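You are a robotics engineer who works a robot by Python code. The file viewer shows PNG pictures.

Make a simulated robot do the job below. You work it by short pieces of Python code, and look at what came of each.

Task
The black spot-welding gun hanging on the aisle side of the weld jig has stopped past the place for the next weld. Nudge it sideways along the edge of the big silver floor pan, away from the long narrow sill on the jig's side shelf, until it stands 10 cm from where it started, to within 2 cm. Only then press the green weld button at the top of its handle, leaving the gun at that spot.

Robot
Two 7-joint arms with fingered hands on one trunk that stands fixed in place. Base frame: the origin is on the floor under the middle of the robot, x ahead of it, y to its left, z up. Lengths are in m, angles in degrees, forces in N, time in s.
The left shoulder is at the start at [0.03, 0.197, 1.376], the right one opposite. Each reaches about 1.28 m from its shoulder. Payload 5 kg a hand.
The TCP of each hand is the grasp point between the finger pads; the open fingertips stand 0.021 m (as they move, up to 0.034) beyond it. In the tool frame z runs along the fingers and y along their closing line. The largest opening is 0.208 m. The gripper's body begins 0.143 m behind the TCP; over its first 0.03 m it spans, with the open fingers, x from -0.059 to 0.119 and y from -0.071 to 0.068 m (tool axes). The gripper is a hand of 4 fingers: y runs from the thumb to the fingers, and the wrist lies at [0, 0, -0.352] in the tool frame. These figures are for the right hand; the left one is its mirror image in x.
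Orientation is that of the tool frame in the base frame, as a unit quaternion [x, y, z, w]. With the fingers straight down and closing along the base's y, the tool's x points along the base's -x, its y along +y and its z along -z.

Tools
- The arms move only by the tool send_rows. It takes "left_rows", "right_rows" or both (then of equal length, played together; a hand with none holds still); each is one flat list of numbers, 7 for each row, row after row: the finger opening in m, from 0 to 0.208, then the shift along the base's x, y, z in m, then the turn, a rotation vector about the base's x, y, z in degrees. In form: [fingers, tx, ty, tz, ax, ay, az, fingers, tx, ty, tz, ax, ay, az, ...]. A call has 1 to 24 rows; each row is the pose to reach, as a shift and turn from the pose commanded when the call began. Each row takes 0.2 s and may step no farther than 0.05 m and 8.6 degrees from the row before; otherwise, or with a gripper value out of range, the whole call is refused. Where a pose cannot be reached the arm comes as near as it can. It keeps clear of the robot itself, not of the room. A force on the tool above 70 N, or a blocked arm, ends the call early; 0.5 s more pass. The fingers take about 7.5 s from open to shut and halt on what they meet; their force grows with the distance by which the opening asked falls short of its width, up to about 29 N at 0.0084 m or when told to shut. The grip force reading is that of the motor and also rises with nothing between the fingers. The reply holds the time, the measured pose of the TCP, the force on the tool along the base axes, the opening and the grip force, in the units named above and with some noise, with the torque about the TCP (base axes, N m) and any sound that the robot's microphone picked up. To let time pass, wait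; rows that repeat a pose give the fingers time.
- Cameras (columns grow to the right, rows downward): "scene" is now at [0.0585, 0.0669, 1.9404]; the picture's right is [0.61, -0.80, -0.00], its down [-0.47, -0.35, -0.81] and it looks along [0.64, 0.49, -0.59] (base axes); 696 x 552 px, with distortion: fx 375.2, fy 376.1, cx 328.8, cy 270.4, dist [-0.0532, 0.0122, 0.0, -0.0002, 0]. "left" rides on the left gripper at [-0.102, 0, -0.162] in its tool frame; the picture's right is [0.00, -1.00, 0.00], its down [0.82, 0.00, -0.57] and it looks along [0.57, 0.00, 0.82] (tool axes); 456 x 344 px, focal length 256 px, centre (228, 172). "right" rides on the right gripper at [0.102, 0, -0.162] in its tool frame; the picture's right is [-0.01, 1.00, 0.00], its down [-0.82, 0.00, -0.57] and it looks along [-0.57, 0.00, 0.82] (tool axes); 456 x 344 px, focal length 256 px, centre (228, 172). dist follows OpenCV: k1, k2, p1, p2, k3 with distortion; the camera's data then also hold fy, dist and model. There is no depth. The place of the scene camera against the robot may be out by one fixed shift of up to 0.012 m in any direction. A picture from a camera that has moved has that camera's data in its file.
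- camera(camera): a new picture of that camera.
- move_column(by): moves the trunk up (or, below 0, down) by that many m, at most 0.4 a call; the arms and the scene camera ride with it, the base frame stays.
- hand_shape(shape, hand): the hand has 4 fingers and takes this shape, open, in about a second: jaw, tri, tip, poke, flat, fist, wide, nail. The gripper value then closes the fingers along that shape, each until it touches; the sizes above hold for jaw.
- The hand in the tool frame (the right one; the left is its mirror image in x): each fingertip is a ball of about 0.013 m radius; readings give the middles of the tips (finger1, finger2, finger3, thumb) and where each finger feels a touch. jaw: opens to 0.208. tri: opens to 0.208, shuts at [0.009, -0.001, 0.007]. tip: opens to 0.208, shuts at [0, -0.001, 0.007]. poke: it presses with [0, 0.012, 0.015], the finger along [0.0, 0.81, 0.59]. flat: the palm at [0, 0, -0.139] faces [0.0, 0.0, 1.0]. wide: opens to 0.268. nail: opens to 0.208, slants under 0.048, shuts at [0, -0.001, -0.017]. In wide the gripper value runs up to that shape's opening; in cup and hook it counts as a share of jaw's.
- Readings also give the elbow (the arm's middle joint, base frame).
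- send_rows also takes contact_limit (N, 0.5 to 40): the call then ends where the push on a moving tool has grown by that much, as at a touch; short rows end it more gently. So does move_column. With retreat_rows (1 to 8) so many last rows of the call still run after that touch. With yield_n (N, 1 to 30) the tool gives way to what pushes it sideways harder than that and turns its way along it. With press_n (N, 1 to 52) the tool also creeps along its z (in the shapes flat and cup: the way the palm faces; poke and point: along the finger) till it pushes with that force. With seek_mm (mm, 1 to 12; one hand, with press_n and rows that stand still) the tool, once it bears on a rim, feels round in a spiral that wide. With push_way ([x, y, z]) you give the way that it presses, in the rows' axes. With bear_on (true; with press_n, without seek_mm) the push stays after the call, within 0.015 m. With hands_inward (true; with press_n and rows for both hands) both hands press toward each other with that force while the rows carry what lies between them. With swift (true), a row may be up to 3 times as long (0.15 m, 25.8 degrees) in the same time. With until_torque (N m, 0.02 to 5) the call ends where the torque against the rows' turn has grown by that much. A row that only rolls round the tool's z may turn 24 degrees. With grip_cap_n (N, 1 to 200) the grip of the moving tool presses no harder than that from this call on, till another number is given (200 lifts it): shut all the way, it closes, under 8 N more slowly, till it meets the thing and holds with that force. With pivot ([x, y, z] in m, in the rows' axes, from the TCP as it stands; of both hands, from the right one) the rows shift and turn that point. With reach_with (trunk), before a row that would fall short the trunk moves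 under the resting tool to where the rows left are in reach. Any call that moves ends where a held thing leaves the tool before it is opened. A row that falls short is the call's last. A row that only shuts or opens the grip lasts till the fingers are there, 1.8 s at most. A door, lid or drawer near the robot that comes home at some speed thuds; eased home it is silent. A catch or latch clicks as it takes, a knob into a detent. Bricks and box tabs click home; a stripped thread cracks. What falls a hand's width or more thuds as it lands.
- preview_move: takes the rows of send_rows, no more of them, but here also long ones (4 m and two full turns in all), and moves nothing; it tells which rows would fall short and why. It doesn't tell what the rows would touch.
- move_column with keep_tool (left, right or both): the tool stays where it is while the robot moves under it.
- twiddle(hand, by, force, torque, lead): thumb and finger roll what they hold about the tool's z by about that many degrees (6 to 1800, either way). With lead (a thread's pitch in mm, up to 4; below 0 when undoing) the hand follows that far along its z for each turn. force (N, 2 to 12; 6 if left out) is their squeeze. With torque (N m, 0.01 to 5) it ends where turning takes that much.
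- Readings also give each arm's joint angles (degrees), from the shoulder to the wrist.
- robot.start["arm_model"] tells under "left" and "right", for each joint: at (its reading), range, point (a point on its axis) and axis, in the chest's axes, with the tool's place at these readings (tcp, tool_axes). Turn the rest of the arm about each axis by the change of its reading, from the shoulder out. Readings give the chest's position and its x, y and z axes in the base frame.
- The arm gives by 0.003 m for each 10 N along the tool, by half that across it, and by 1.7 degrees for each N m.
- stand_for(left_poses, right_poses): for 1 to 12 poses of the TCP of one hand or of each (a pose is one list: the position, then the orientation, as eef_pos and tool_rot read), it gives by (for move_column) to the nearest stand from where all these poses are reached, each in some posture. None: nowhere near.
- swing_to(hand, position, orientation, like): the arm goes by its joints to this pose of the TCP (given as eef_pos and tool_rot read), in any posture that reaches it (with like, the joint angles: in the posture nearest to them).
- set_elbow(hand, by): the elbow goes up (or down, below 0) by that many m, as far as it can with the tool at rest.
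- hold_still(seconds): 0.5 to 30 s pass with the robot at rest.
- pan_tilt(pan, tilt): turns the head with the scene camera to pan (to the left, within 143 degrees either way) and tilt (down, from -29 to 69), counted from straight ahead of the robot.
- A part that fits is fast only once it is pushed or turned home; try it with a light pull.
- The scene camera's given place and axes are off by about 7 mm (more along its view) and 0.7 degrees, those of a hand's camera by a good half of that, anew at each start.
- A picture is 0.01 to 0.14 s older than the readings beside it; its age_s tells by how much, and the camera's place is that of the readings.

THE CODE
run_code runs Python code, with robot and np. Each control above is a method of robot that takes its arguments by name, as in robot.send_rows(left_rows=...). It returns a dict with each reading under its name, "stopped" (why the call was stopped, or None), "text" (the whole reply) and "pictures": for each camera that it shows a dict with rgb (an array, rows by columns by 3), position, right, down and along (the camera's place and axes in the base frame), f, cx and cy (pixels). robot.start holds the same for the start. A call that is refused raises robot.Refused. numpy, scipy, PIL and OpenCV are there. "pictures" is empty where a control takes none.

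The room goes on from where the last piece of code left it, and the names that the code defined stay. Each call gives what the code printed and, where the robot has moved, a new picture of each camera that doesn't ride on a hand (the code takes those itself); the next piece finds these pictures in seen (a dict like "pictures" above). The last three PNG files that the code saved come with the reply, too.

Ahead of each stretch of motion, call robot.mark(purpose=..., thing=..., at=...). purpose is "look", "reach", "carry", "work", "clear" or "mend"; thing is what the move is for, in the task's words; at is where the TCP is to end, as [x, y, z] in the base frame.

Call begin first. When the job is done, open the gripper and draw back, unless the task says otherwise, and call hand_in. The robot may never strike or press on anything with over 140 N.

Request:
begin()

```text
The code runs in /workdir/runs/start0.
t: 0.0
left_eef_pos: [0.3975, 0.519, 1.3797]
left_tool_rot: [0.0, 1.0, -0.002, -0.002]
left_wrist_force: [-0.9, 0.0, 0.3]
left_ft_torque: [-0.02, 0.01, -0.01]
left_finger_gap: 0.2079
left_finger_force: 0.0
left_shape: jaw
left_fingertips: [[-0.0371, 0.1171, 0.0078], [-0.0003, 0.1169, 0.0084], [0.0373, 0.1172, 0.0082], [-0.0003, -0.1196, 0.0065]]
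left_joint angles: [24.5, -9.8, -1.2, 109.5, -19.2, 72.1, 68.9]
left_elbow: [-0.0065, 0.3469, 1.8291]
right_eef_pos: [0.6907, 0.11, 1.3926]
right_tool_rot: [0.0, 1.0, -0.001, -0.001]
right_wrist_force: [-0.2, 0.1, -0.6]
right_ft_torque: [0.04, 0.01, 0.02]
right_finger_gap: 0.2078
right_finger_force: 0.0
right_shape: jaw
right_fingertips: [[0.0374, 0.116, 0.0086], [-0.0001, 0.1166, 0.008], [-0.0368, 0.1159, 0.0089], [-0.0003, -0.1191, 0.0067]]
right_joint angles: [-28.1, 40.3, 7.5, 67.5, -21.4, 84.5, -51.4]
right_elbow: [0.3284, -0.1568, 1.7491]
trunk travel left (down, up): [-0.229, 0.261]
chest position: [0.0048, 0.003, 1.3741]
chest axes: [[1.0, -0.0002, -0.003], [0.0002, 1.0, -0.002], [0.003, 0.002, 1.0]]
head pan, tilt: [37.3, 35.7]
at 0 s; pictures: scene
```

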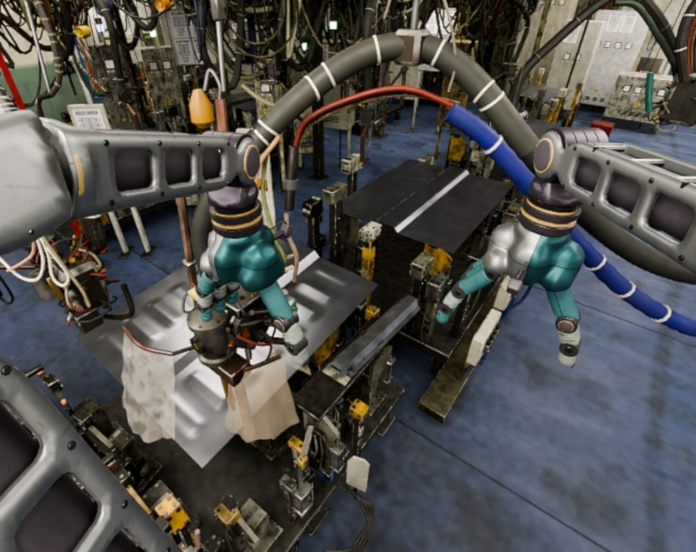

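```python
from PIL import Image
import cv2
print(robot.start.keys())
print({k:(v if k!='rgb' else v.shape) for k,v in robot.start['pictures']['scene'].items()})
print(robot.start['arm_model'])
P0={}
for c in ['scene','left','right']:
    r=robot.camera(camera=c)
    P0[c]=r['pictures'][c]
    print({k:(v if k!='rgb' else v.shape) for k,v in P0[c].items()})
def save(p,name,scale=2,box=None):
    im=Image.fromarray(np.asarray(p['rgb']).astype(np.uint8))
    if box: im=im.crop(box)
    im=im.resize((int(im.width*scale),int(im.height*scale)),Image.LANCZOS)
    im.save(name)
save(P0['scene'],'s.png',4,(90,170,430,490))
save(P0['left'],'l.png',2.5)
save(P0['right'],'r.png',2.5)
```

```text
dict_keys(['stopped', 'text', 't', 'left_eef_pos', 'left_tool_rot', 'left_wrist_force', 'left_ft_torque', 'left_finger_gap', 'left_finger_force', 'left_shape', 'left_fingertips', 'left_joint angles', 'left_elbow', 'right_eef_pos', 'right_tool_rot', 'right_wrist_force', 'right_ft_torque', 'right_finger_gap', 'right_finger_force', 'right_shape', 'right_fingertips', 'right_joint angles', 'right_elbow', 'trunk travel left (down, up)', 'chest position', 'chest axes', 'head pan, tilt', 'pictures', 'arm_model'])
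{'position': array([0.0585, 0.0669, 1.9404]), 'right': array([ 6.058e-01, -7.956e-01, -2.000e-04]), 'down': array([-0.4664, -0.3548, -0.8103]), 'along': array([ 0.6446,  0.491 , -0.586 ]), 'f': 375.2, 'cx': 328.8, 'cy': 270.4, 'fy': 376.1, 'dist': array([-0.0532,  0.0122,  0.    , -0.0002,  0.    ]), 'model': 'radial', 'age_s': 0.048, 'rgb': (552, 696, 3)}
{'left': {'at': [24.5, -9.81, -1.2, 109.53, -19.15, 72.12, 68.9], 'range': [[-129.0, 129.0], [-84.0, 118.0], [-147.0, 147.0], [2.0, 147.0], [-164.0, 164.0], [-115.0, 115.0], [-172.0, 172.0]], 'point': [[0.0264, 0.1335, -0.1651], [0.0259, 0.1942, 0.0022], [0.0033, 0.2329, 0.1385], [-0.0114, 0.343, 0.4574], [0.1207, 0.4091, 0.4536], [0.3878, 0.5122, 0.363], [0.3882, 0.5124, 0.293]], 'axis': [[-0.0028, 0.3411, 0.9401], [-0.4137, 0.8554, -0.3116], [0.1579, -0.2697, -0.9499], [-0.4324, 0.846, -0.312], [-0.8895, -0.3433, 0.3016], [-0.3598, 0.933, 0.0009], [-0.005, -0.0029, 1.0]], 'slides': [False, False, False, False, False, False, False], 'tcp': [0.3896, 0.5132, 0.0108], 'tool_axes': [[-1.0, 0.0002, -0.005], [0.0002, 1.0, 0.0029], [0.005, 0.0029, -1.0]]}, 'right': {'at': [-28.06, 40.29, 7.46, 67.55, -21.41, 84.47, -51.42], 'range': [[-129.0, 129.0], [-84.0, 118.0], [-147.0, 147.0], [2.0, 147.0], [-164.0, 164.0], [-115.0, 115.0], [-172.0, 172.0]], 'point': [[0.0264, -0.1382, -0.1657], [0.0259, -0.1996, 0.0014], [0.1075, -0.1963, 0.1195], [0.324, -0.1602, 0.376], [0.4466, -0.0825, 0.4032], [0.6804, 0.1039, 0.376], [0.6808, 0.1041, 0.306]], 'axis': [[0.0028, 0.3447, -0.9387], [-0.4712, 0.8284, 0.3028], [0.5683, 0.0225, 0.8226], [-0.5548, 0.7487, 0.3628], [0.7787, 0.6209, -0.0906], [-0.6235, 0.7818, -0.0009], [0.005, 0.0029, -1.0]], 'slides': [False, False, False, False, False, False, False], 'tcp': [0.6822, 0.1049, 0.0238], 'tool_axes':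 [[-1.0, 0.0002, -0.005], [0.0002, 1.0, 0.0029], [0.005, 0.0029, -1.0]]}}
{'position': array([0.0585, 0.0669, 1.9404]), 'right': array([ 6.058e-01, -7.956e-01, -2.000e-04]), 'down': array([-0.4664, -0.3548, -0.8103]), 'along': array([ 0.6446,  0.491 , -0.586 ]), 'f': 375.2, 'cx': 328.8, 'cy': 270.4, 'fy': 376.1, 'dist': array([-0.0532,  0.0122,  0.    , -0.0002,  0.    ]), 'model': 'radial', 'age_s': 0.048, 'rgb': (552, 696, 3)}
{'position': array([0.5001, 0.5192, 1.5412]), 'right': array([ 0.0037, -1.    ,  0.0014]), 'down': array([-0.8196, -0.0022,  0.5729]), 'along': array([-0.5729, -0.0032, -0.8196]), 'f': 256.1, 'cx': 228.0, 'cy': 172.0, 'age_s': 0.052, 'rgb': (344, 456, 3)}
{'position': array([0.5894, 0.1104, 1.5536]), 'right': array([0.0059, 1.    , 0.    ]), 'down': array([ 0.8207, -0.0048,  0.5714]), 'along': array([ 0.5714, -0.0033, -0.8207]), 'f': 256.1, 'cx': 228.0, 'cy': 172.0, 'age_s': 0.03, 'rgb': (344, 456, 3)}
at 0 s; pictures: s.png, l.png, r.png
```

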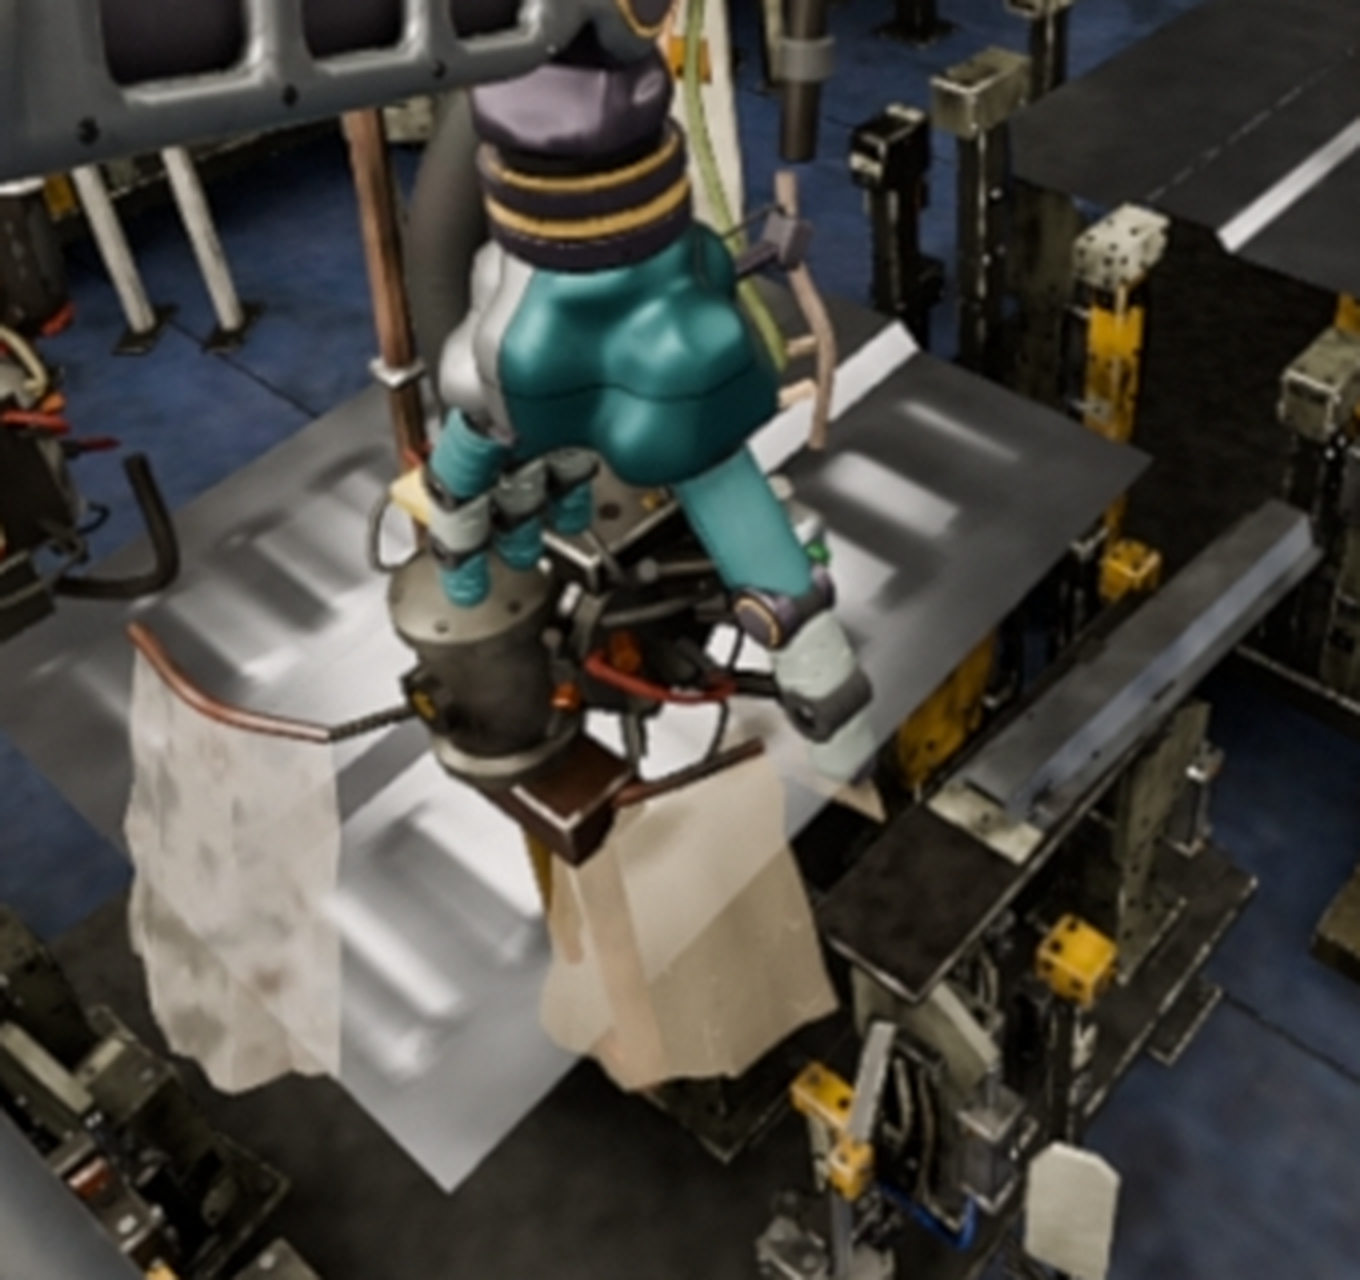

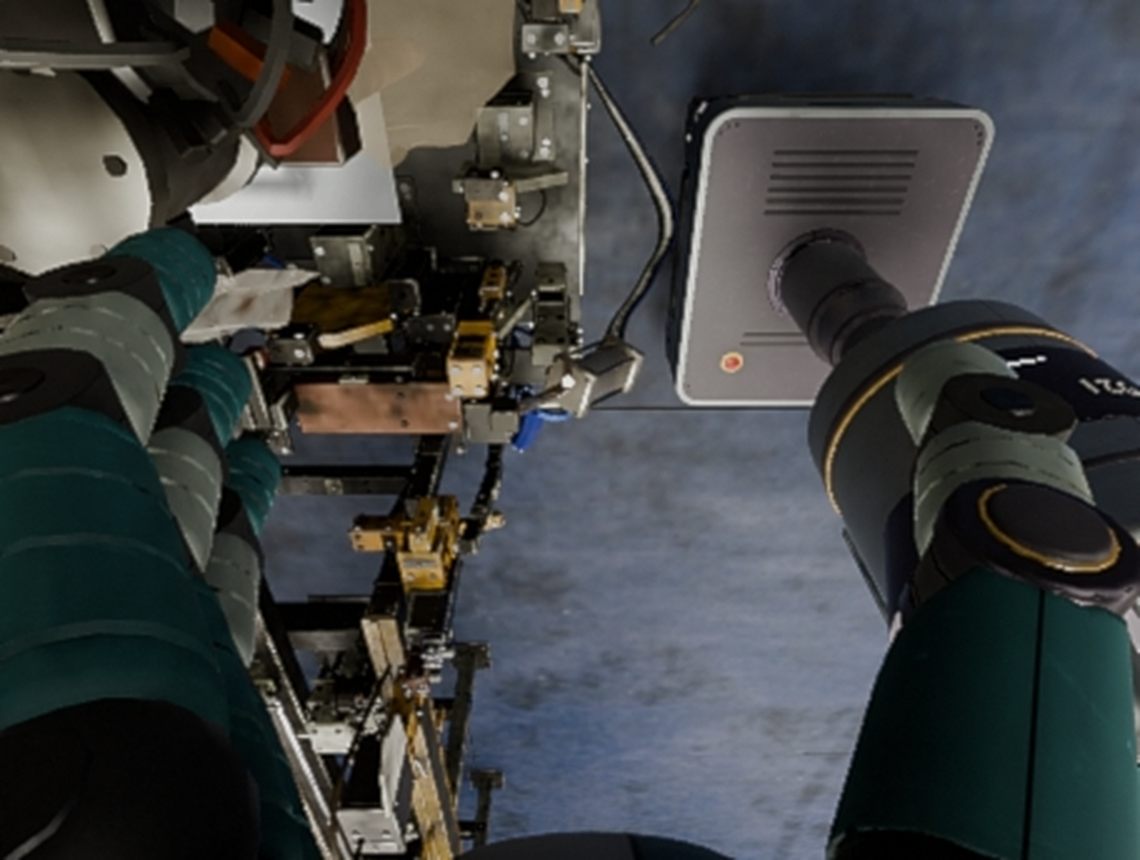

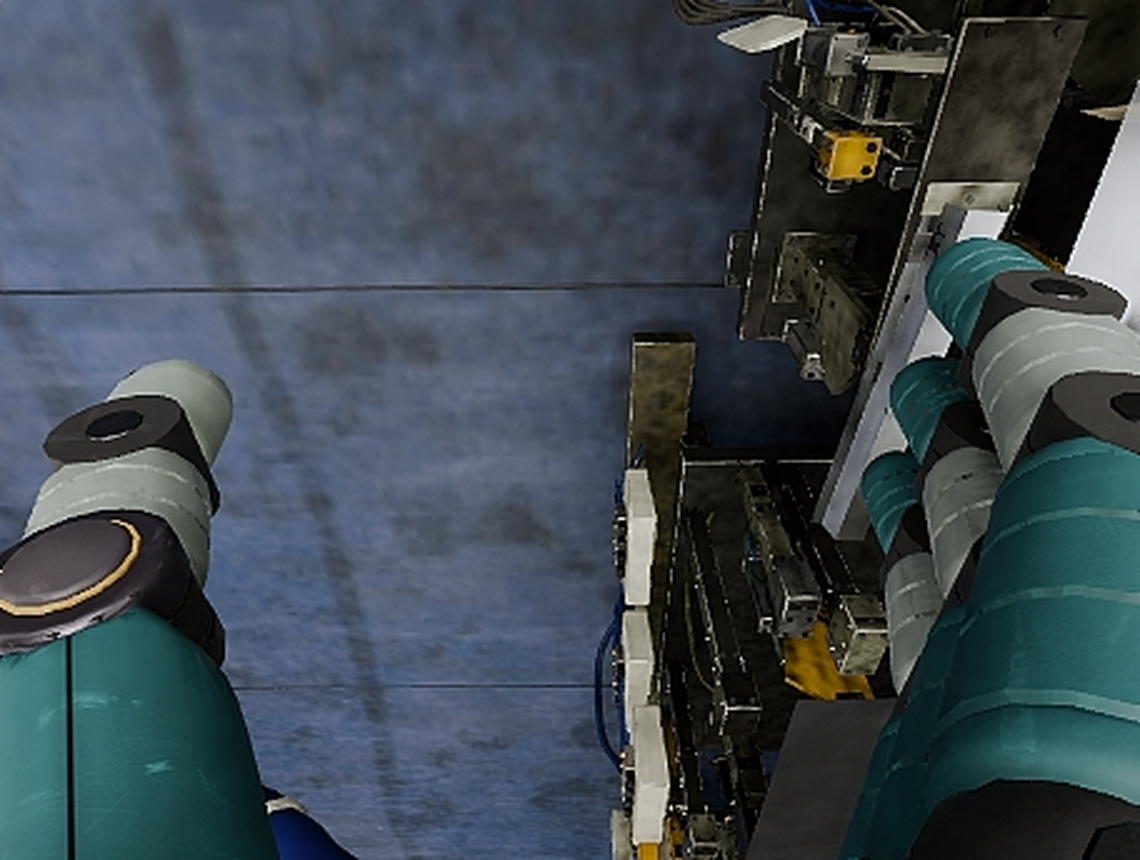

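```python
from scipy.spatial.transform import Rotation as R
np.set_printoptions(precision=4,suppress=True)
def ray(p,u,v):
    K=np.array([[p['f'],0,p['cx']],[0,p.get('fy',p['f']),p['cy']],[0,0,1]])
    d=np.asarray(p.get('dist',np.zeros(5)),float)
    x,y=cv2.undistortPoints(np.array([[[u,v]]],float),K,d)[0,0]
    w=p['right']*x+p['down']*y+p['along']
    return np.array(p['position']),w/np.linalg.norm(w)
def proj(p,X):
    X=np.atleast_2d(X)-p['position']
    c=np.c_[X@p['right'],X@p['down'],X@p['along']]
    K=np.array([[p['f'],0,p['cx']],[0,p.get('fy',p['f']),p['cy']],[0,0,1]])
    d=np.asarray(p.get('dist',np.zeros(5)),float)
    return cv2.projectPoints(c,np.zeros(3),np.zeros(3),K,d)[0][:,0]
def atz(p,u,v,z):
    o,d=ray(p,u,v); return o+d*(z-o[2])/d[2]
def tri(*obs):
    A=np.zeros((3,3));b=np.zeros(3);rs=[]
    for p,u,v in obs:
        o,d=ray(p,u,v);M=np.eye(3)-np.outer(d,d);A+=M;b+=M@o;rs.append((o,M))
    X=np.linalg.solve(A,b)
    return X,np.array([np.linalg.norm(M@(X-o)) for o,M in rs])
S,L,Rr=P0['scene'],P0['left'],P0['right']
print('pan corner',tri((S,90+450/4,170+1192/4),(L,400/2.5,222/2.5)))
print('shelf corner',tri((S,90+915/4,170+997/4),(Rr,965/2.5,18/2.5)))
print('shelf corner2',tri((S,90+815/4,170+920/4),(Rr,1087/2.5,18/2.5)))
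print('sill near',tri((S,90+1020/4,170+862/4),(Rr,928/2.5,183/2.5)))
print('cyl hole',tri((S,90+514/4,170+607/4),(L,114/2.5,165/2.5)))
print('brown corner',tri((S,90+568/4,170+828/4),(L,342/2.5,162/2.5)))
for z in (0.8,0.85):
    print(atz(S,90+450/4,170+1192/4,z),atz(S,90+1150/4,170+457/4,z))
for z in (1.1,1.2,1.3): print('btn',atz(S,295,308,z))
save(S,'s.png',10,(215,265,335,385))
save(S,'s2.png',4,(130,0,400,260))
save(L,'l.png',5,(0,0,220,150))
```

```text
pan corner (array([0.2696, 0.7162, 0.7869]), array([0.0003, 0.0003]))
shelf corner (array([0.6234, 0.5322, 0.7675]), array([0.0125, 0.0125]))
shelf corner2 (array([0.6241, 0.6499, 0.777 ]), array([0.0104, 0.0104]))
sill near (array([0.7861, 0.5385, 0.7777]), array([0.0115, 0.0115]))
cyl hole (array([0.4391, 0.7018, 1.2791]), array([0.0058, 0.0058]))
brown corner (array([0.4098, 0.6574, 1.1298]), array([0.001, 0.001]))
[0.2673 0.7085 0.8   ] [1.366  0.7604 0.8   ]
[0.2582 0.6804 0.85  ] [1.3086 0.73   0.85  ]
btn [0.743  0.7311 1.1   ]
btn [0.6615 0.6521 1.2   ]
btn [0.5801 0.5731 1.3   ]
at 0 s; pictures: s.png, s2.png, l.png
```

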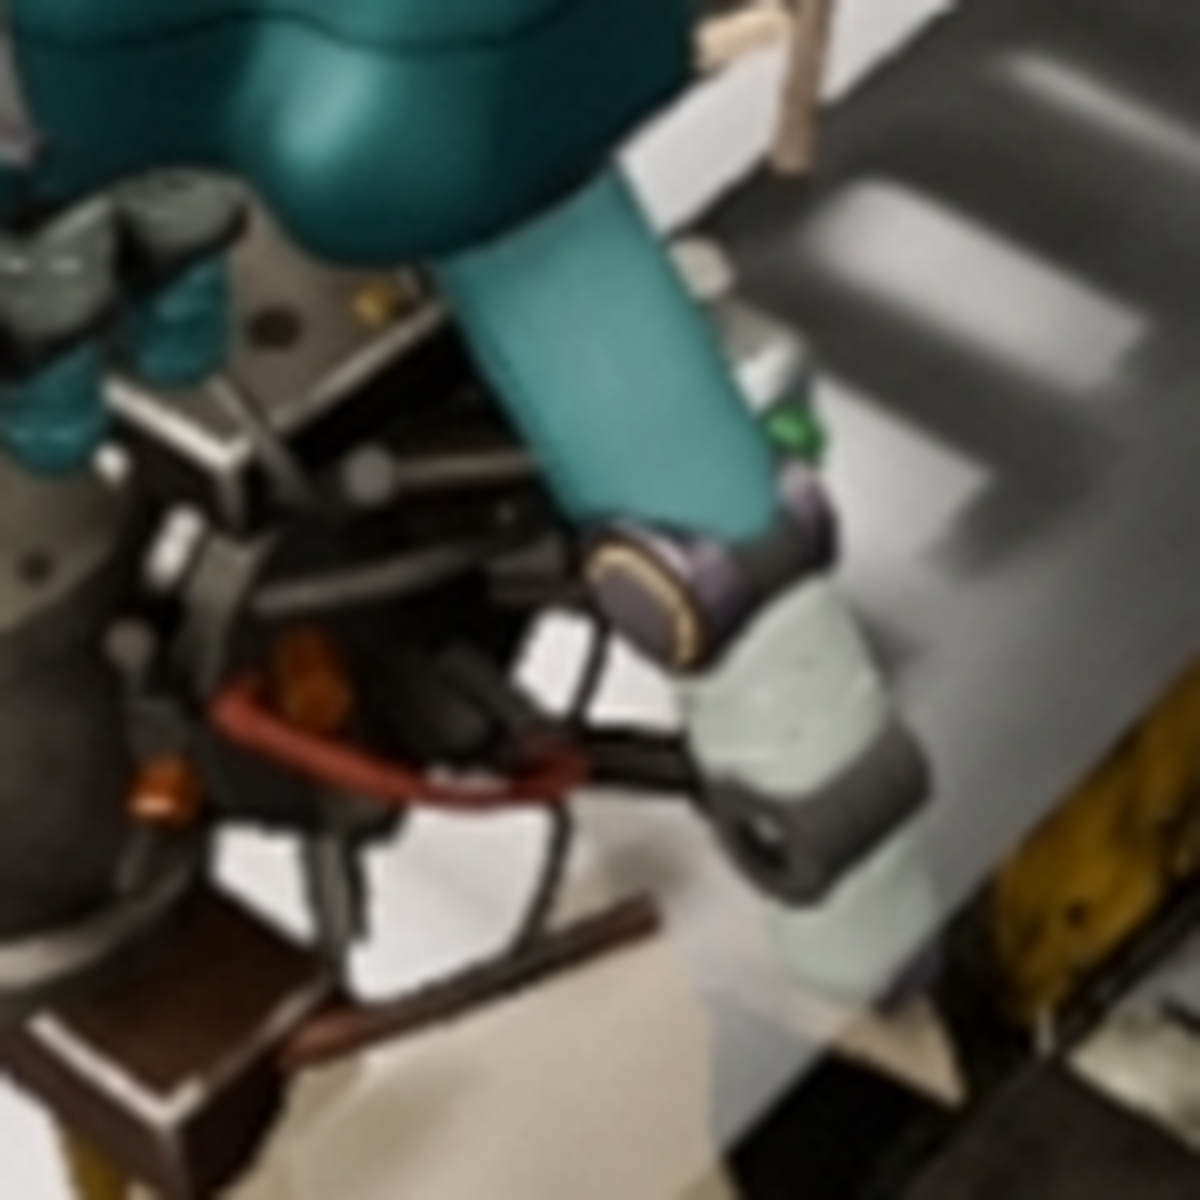

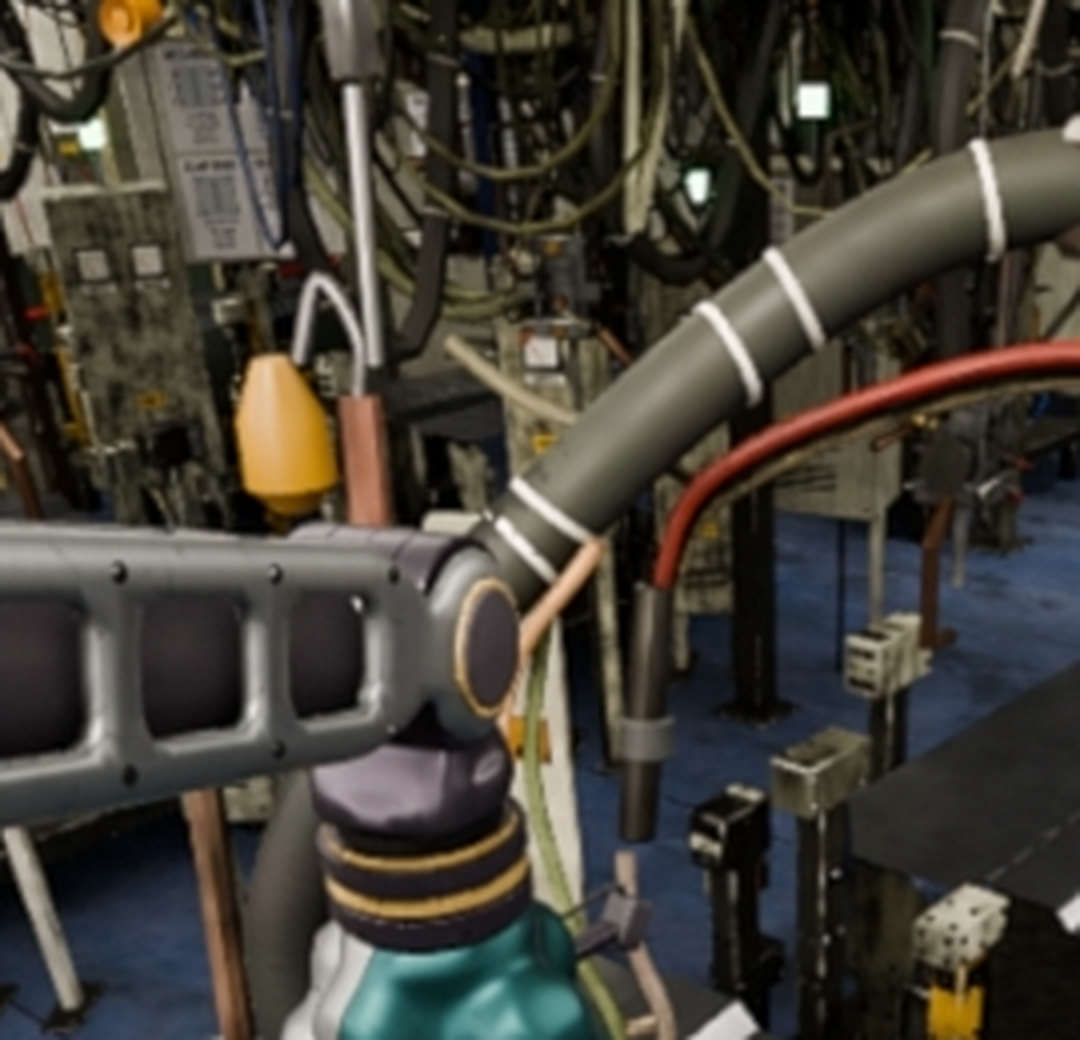

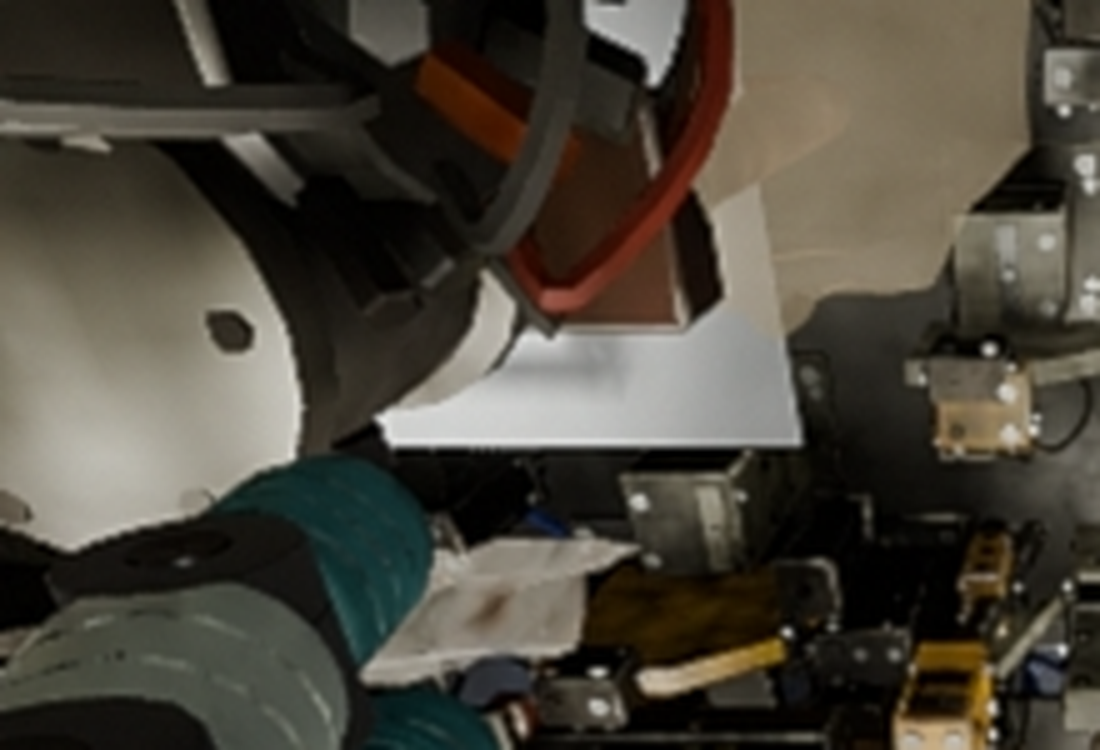

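```python
st=dict(robot.start)
def upd(r):
    st.update({k:v for k,v in r.items() if k!='pictures'}); return r
def ease(n):
    t=np.arange(1,n+1)/n; return (1-np.cos(np.pi*t))/2
def rows(shift,rot,g0,g1,n):
    out=[]
    for s in ease(n):
        out+= [float(g0+(g1-g0)*s)]+list(map(float,np.array(shift)*s))+list(map(float,np.array(rot)*s))
    return out
def avg(cam,n=6):
    ps=[robot.camera(camera=cam)['pictures'][cam] for _ in range(n)]
    p=dict(ps[-1]); p['rgb']=np.mean([q['rgb'] for q in ps],0).round().astype(np.uint8)
    for k in ['position','right','down','along']: p[k]=np.mean([q[k] for q in ps],0)
    return p
S0=avg('scene');L0=avg('left');R0=avg('right')
lr=rows([-0.22,-0.02,0.02],[0,0,0],0.208,0.208,9)
pv=robot.preview_move(left_rows=lr); print(pv['text'])
```

```text
every row is in reach
left fingertips at the last pose, as now bent (base frame): [[0.213, 0.614, 1.393], [0.176, 0.614, 1.393], [0.139, 0.614, 1.393], [0.176, 0.377, 1.395]]
at 0 s; pictures: scene
```

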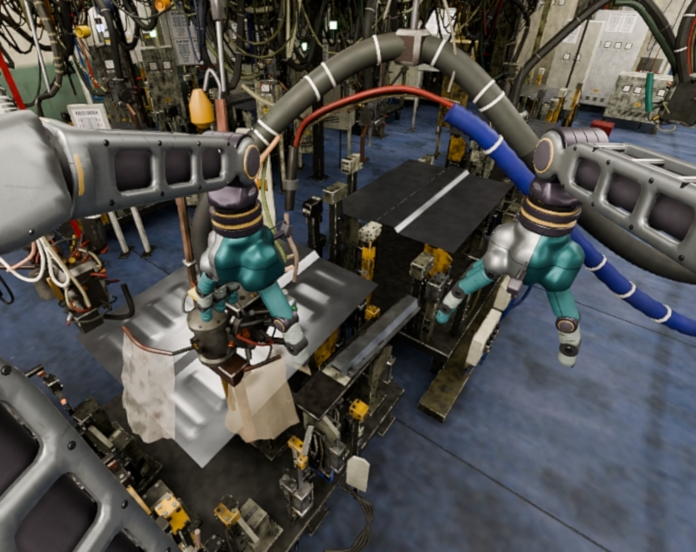

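```python
robot.mark(purpose="look",thing="black spot-welding gun and its handle",at=[0.1775,0.499,1.40])
r=upd(robot.send_rows(left_rows=lr)); print(r['text'])
S1=avg('scene')
def gam(p,g=0.6):
    q=dict(p); q['rgb']=(255*(np.asarray(p['rgb'])/255.)**g).astype(np.uint8); return q
save(gam(S1,0.75),'s.png',4,(110,150,390,450))
save(gam(S1),'s2.png',10,(215,265,335,385))
```

```text
t: 3.0
left_eef_pos: [0.1771, 0.4984, 1.3997]
left_tool_rot: [0.0, 1.0, -0.002, -0.002]
left_wrist_force: [-0.2, -0.3, 0.1]
left_ft_torque: [-0.01, 0.01, 0.0]
left_finger_gap: 0.2079
left_finger_force: 0.2
left_shape: jaw
left_fingertips: [[-0.0371, 0.1171, 0.0078], [-0.0003, 0.1169, 0.0084], [0.0373, 0.1172, 0.0082], [-0.0003, -0.1196, 0.0065]]
left_joint angles: [28.1, -34.9, -8.7, 124.7, -21.5, 78.5, 56.4]
left_elbow: [-0.1809, 0.2399, 1.8014]
right_eef_pos: [0.6905, 0.11, 1.393]
right_tool_rot: [0.0, 1.0, -0.001, -0.001]
right_wrist_force: [-0.8, 0.7, -0.4]
right_ft_torque: [0.01, 0.0, 0.02]
right_finger_gap: 0.2078
right_finger_force: 0.0
right_shape: jaw
right_fingertips: [[0.0374, 0.116, 0.0086], [-0.0001, 0.1166, 0.008], [-0.0368, 0.1159, 0.0089], [-0.0003, -0.1191, 0.0067]]
right_joint angles: [-28.1, 40.5, 7.4, 67.2, -21.4, 84.7, -51.5]
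right_elbow: [0.3312, -0.156, 1.749]
left joints allow a turn about the tool's z of: [280.0, -180.0]
trunk travel left (down, up): [-0.229, 0.261]
chest position: [0.003, 0.0026, 1.375]
chest axes: [[1.0, 0.0001, -0.0021], [-0.0001, 1.0, -0.0015], [0.0021, 0.0015, 1.0]]
head pan, tilt: [37.3, 35.7]
at 3 s; pictures: scene, s.png, s2.png
```

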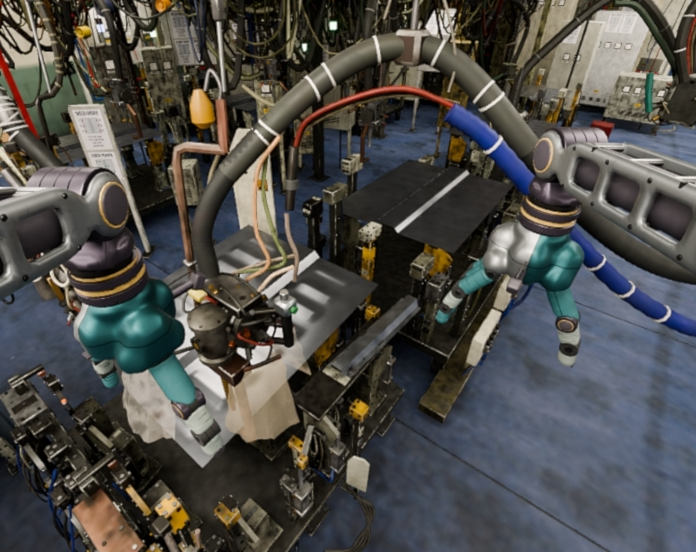

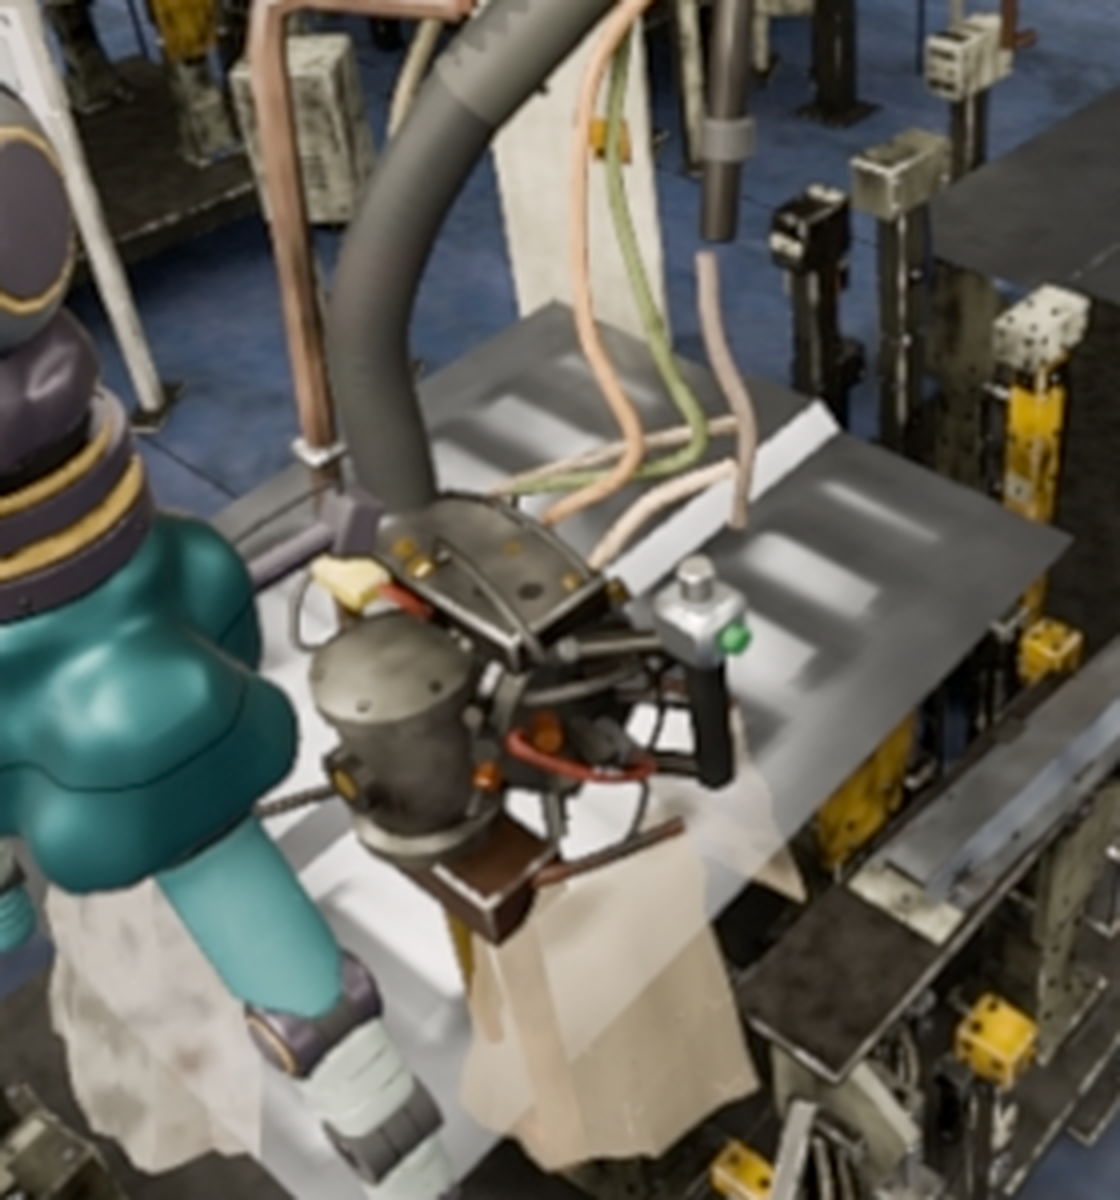

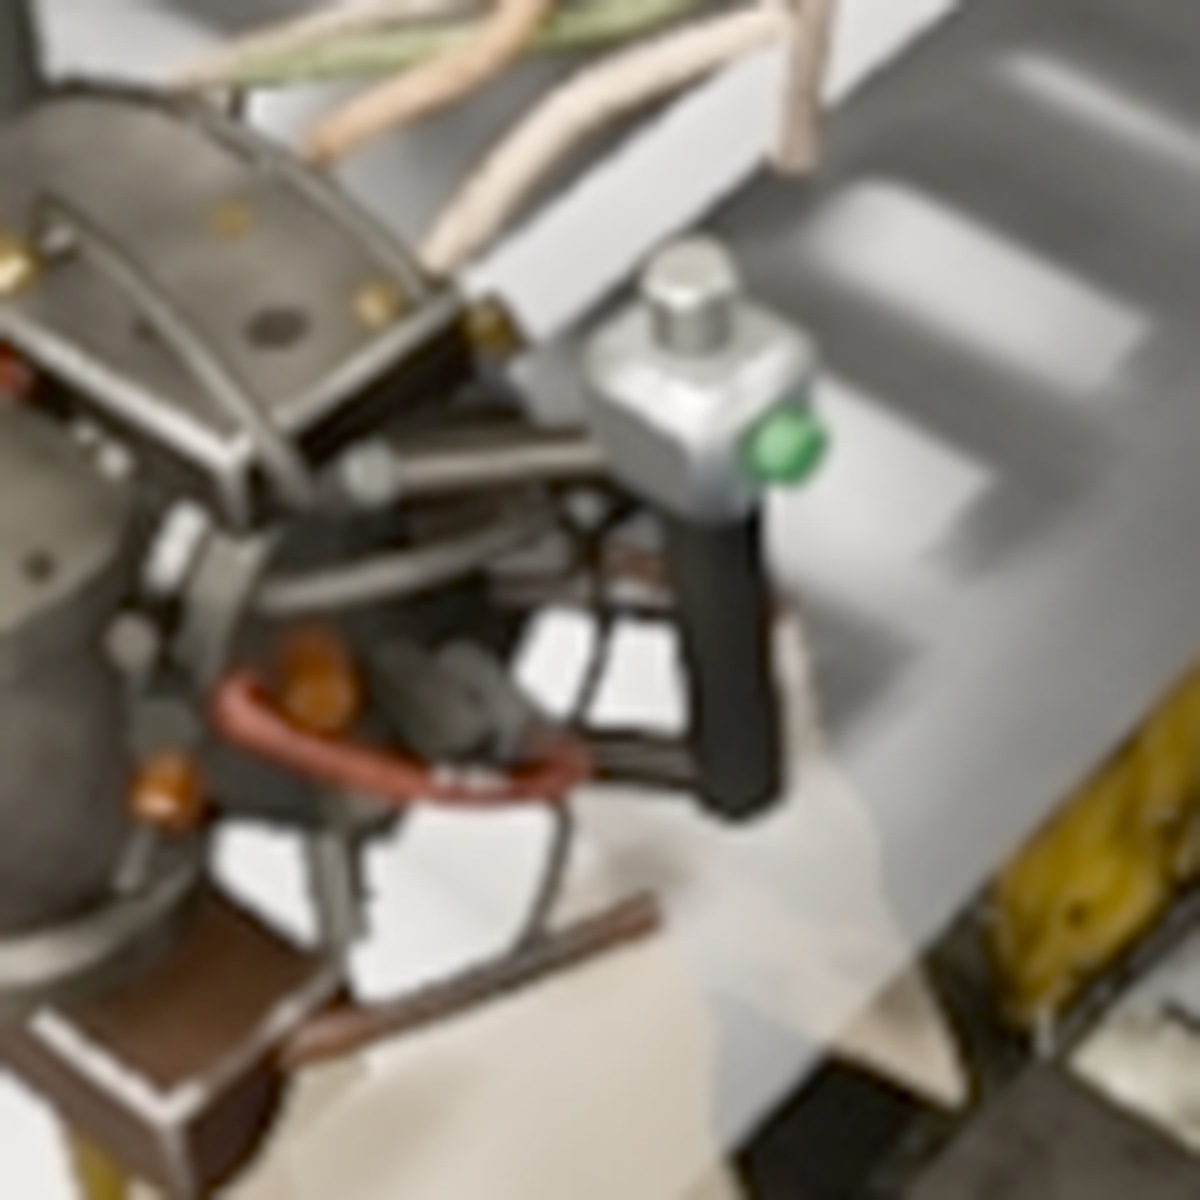

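```python
for uv in [(597,266),(627,292),(666,315)]:
    print(tri((S1,*uv),(R0,275/2.5,808/2.5)))
for z in (1.2,1.25,1.3): print('btn',atz(S1,293.5,309.5,z))
for z in (1.08,1.13,1.18): print('hb',atz(S1,288.5,344,z))
Rg=R.from_matrix(np.array([[0,0,1],[1,0,0],[0,1,0]]).T)
def rv_to(Rt,hand='right'):
    return np.degrees((Rt*R.from_quat(st[hand+'_tool_rot']).inv()).as_rotvec())
print(rv_to(Rg))
pre=np.array([0.61,0.38,1.22])
rr=rows(pre-np.array(st['right_eef_pos']),rv_to(Rg),0.208,0.11,23)
pv=robot.preview_move(right_rows=rr); print(pv['text'])
q=list(Rg.as_quat())
print(robot.stand_for(right_poses=[[0.61,0.38,1.22]+q,[0.61,0.63,1.19]+q,[0.51,0.63,1.19]+q,[0.51,0.58,1.27]+q])['text'])
```

```text
(array([ 0.8908, -0.0087,  1.4581]), array([0.0395, 0.0395]))
(array([ 1.1025, -0.11  ,  1.3317]), array([0.0131, 0.0131]))
(array([ 1.4061, -0.2667,  1.1596]), array([0.0206, 0.0206]))
btn [0.6534 0.6513 1.2   ]
btn [0.6131 0.6118 1.25  ]
btn [0.5728 0.5723 1.3   ]
hb [0.6214 0.6526 1.08  ]
hb [0.5886 0.6185 1.13  ]
hb [0.5558 0.5844 1.18  ]
[ 69.282   69.1434 -69.4205]
every row is in reach
right fingertips at the last pose, as now bent (base frame): [[0.725, 0.388, 1.258], [0.725, 0.388, 1.221], [0.725, 0.388, 1.184], [0.49, 0.385, 1.221]]
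by: -0.1
at 3 s; pictures: scene
```

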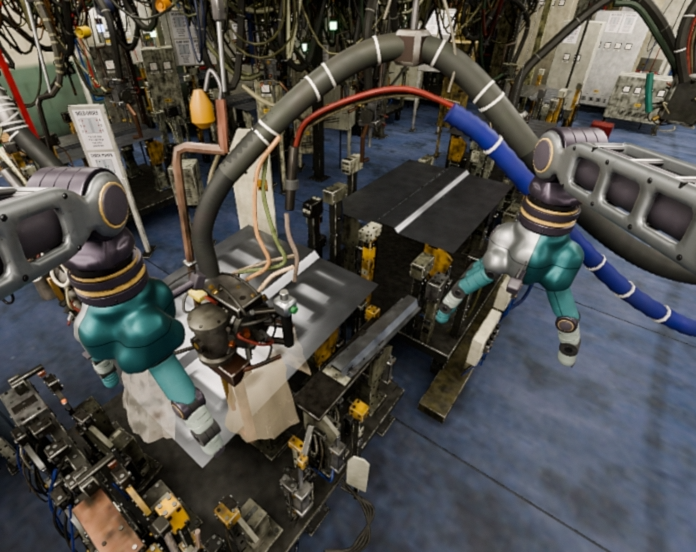

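```python
p0=np.array(st['right_eef_pos'])
def prow(p,Rt,g=0.1): return [g]+list(map(float,np.array(p)-np.array(st['right_eef_pos'])))+list(map(float,rv_to(Rt)))
for yaw in (0,-15):
    Rt=R.from_euler('z',yaw,degrees=True)*Rg
    pv=robot.preview_move(right_rows=sum([prow(p,Rt) for p in [[0.61,0.38,1.22],[0.61,0.63,1.19],[0.51,0.63,1.19],[0.51,0.53,1.19],[0.51,0.53,1.27],[0.51,0.6,1.27]]],[]))
    print(yaw,pv['text'])
```

```text
0 every row is in reach
right fingertips at the last pose, as now bent (base frame): [[0.625, 0.608, 1.308], [0.625, 0.608, 1.271], [0.625, 0.608, 1.234], [0.39, 0.605, 1.271]]
-15 every row is in reach
right fingertips at the last pose, as now bent (base frame): [[0.623, 0.577, 1.308], [0.623, 0.577, 1.271], [0.623, 0.577, 1.234], [0.395, 0.636, 1.271]]
at 3 s; pictures: scene
```

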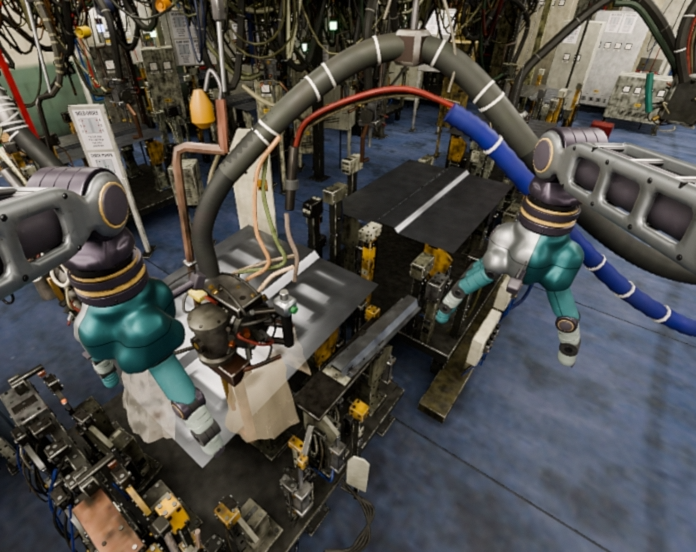

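```python
pre=np.array([0.61,0.43,1.23])
rr=rows(pre-np.array(st['right_eef_pos']),rv_to(Rg),0.208,0.10,23)
robot.mark(purpose="reach",thing="handle of the black spot-welding gun",at=list(map(float,pre)))
r=upd(robot.send_rows(right_rows=rr)); print(r['text'])
S2=avg('scene');R2=avg('right')
save(gam(S2,0.75),'s.png',4,(160,220,460,450))
save(gam(R2,0.7),'r.png',3)
```

```text
t: 8.8
left_eef_pos: [0.1771, 0.4984, 1.3997]
left_tool_rot: [0.0, 1.0, -0.002, -0.002]
left_wrist_force: [1.2, -0.6, 0.2]
left_ft_torque: [0.03, -0.04, 0.0]
left_finger_gap: 0.2079
left_finger_force: 0.0
left_shape: jaw
left_fingertips: [[-0.0371, 0.1171, 0.0078], [-0.0003, 0.1169, 0.0084], [0.0373, 0.1172, 0.0082], [-0.0003, -0.1196, 0.0065]]
left_joint angles: [28.1, -34.9, -8.8, 124.7, -21.5, 78.5, 56.3]
left_elbow: [-0.1809, 0.2399, 1.8014]
right_eef_pos: [0.6083, 0.4278, 1.2318]
right_tool_rot: [0.502, 0.5, 0.498, -0.5]
right_wrist_force: [-0.2, 0.1, 0.3]
right_ft_torque: [-0.02, -0.02, 0.01]
right_finger_gap: 0.1005
right_finger_force: 0.0
right_shape: jaw
right_fingertips: [[0.0373, 0.0633, 0.0074], [-0.0003, 0.0625, 0.0081], [-0.0363, 0.0624, 0.0083], [-0.0004, -0.0656, 0.0054]]
right_joint angles: [16.6, 78.1, 48.5, 101.2, 67.4, 24.6, -67.9]
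right_elbow: [0.493, -0.322, 1.4066]
right joints allow a turn about the tool's z of: [240.0, -210.0]
trunk travel left (down, up): [-0.229, 0.261]
chest position: [0.0033, 0.0024, 1.375]
chest axes: [[1.0, 0.0, -0.0023], [0.0, 1.0, -0.0013], [0.0023, 0.0013, 1.0]]
head pan, tilt: [37.3, 35.7]
at 9 s; pictures: scene, s.png, r.png
```

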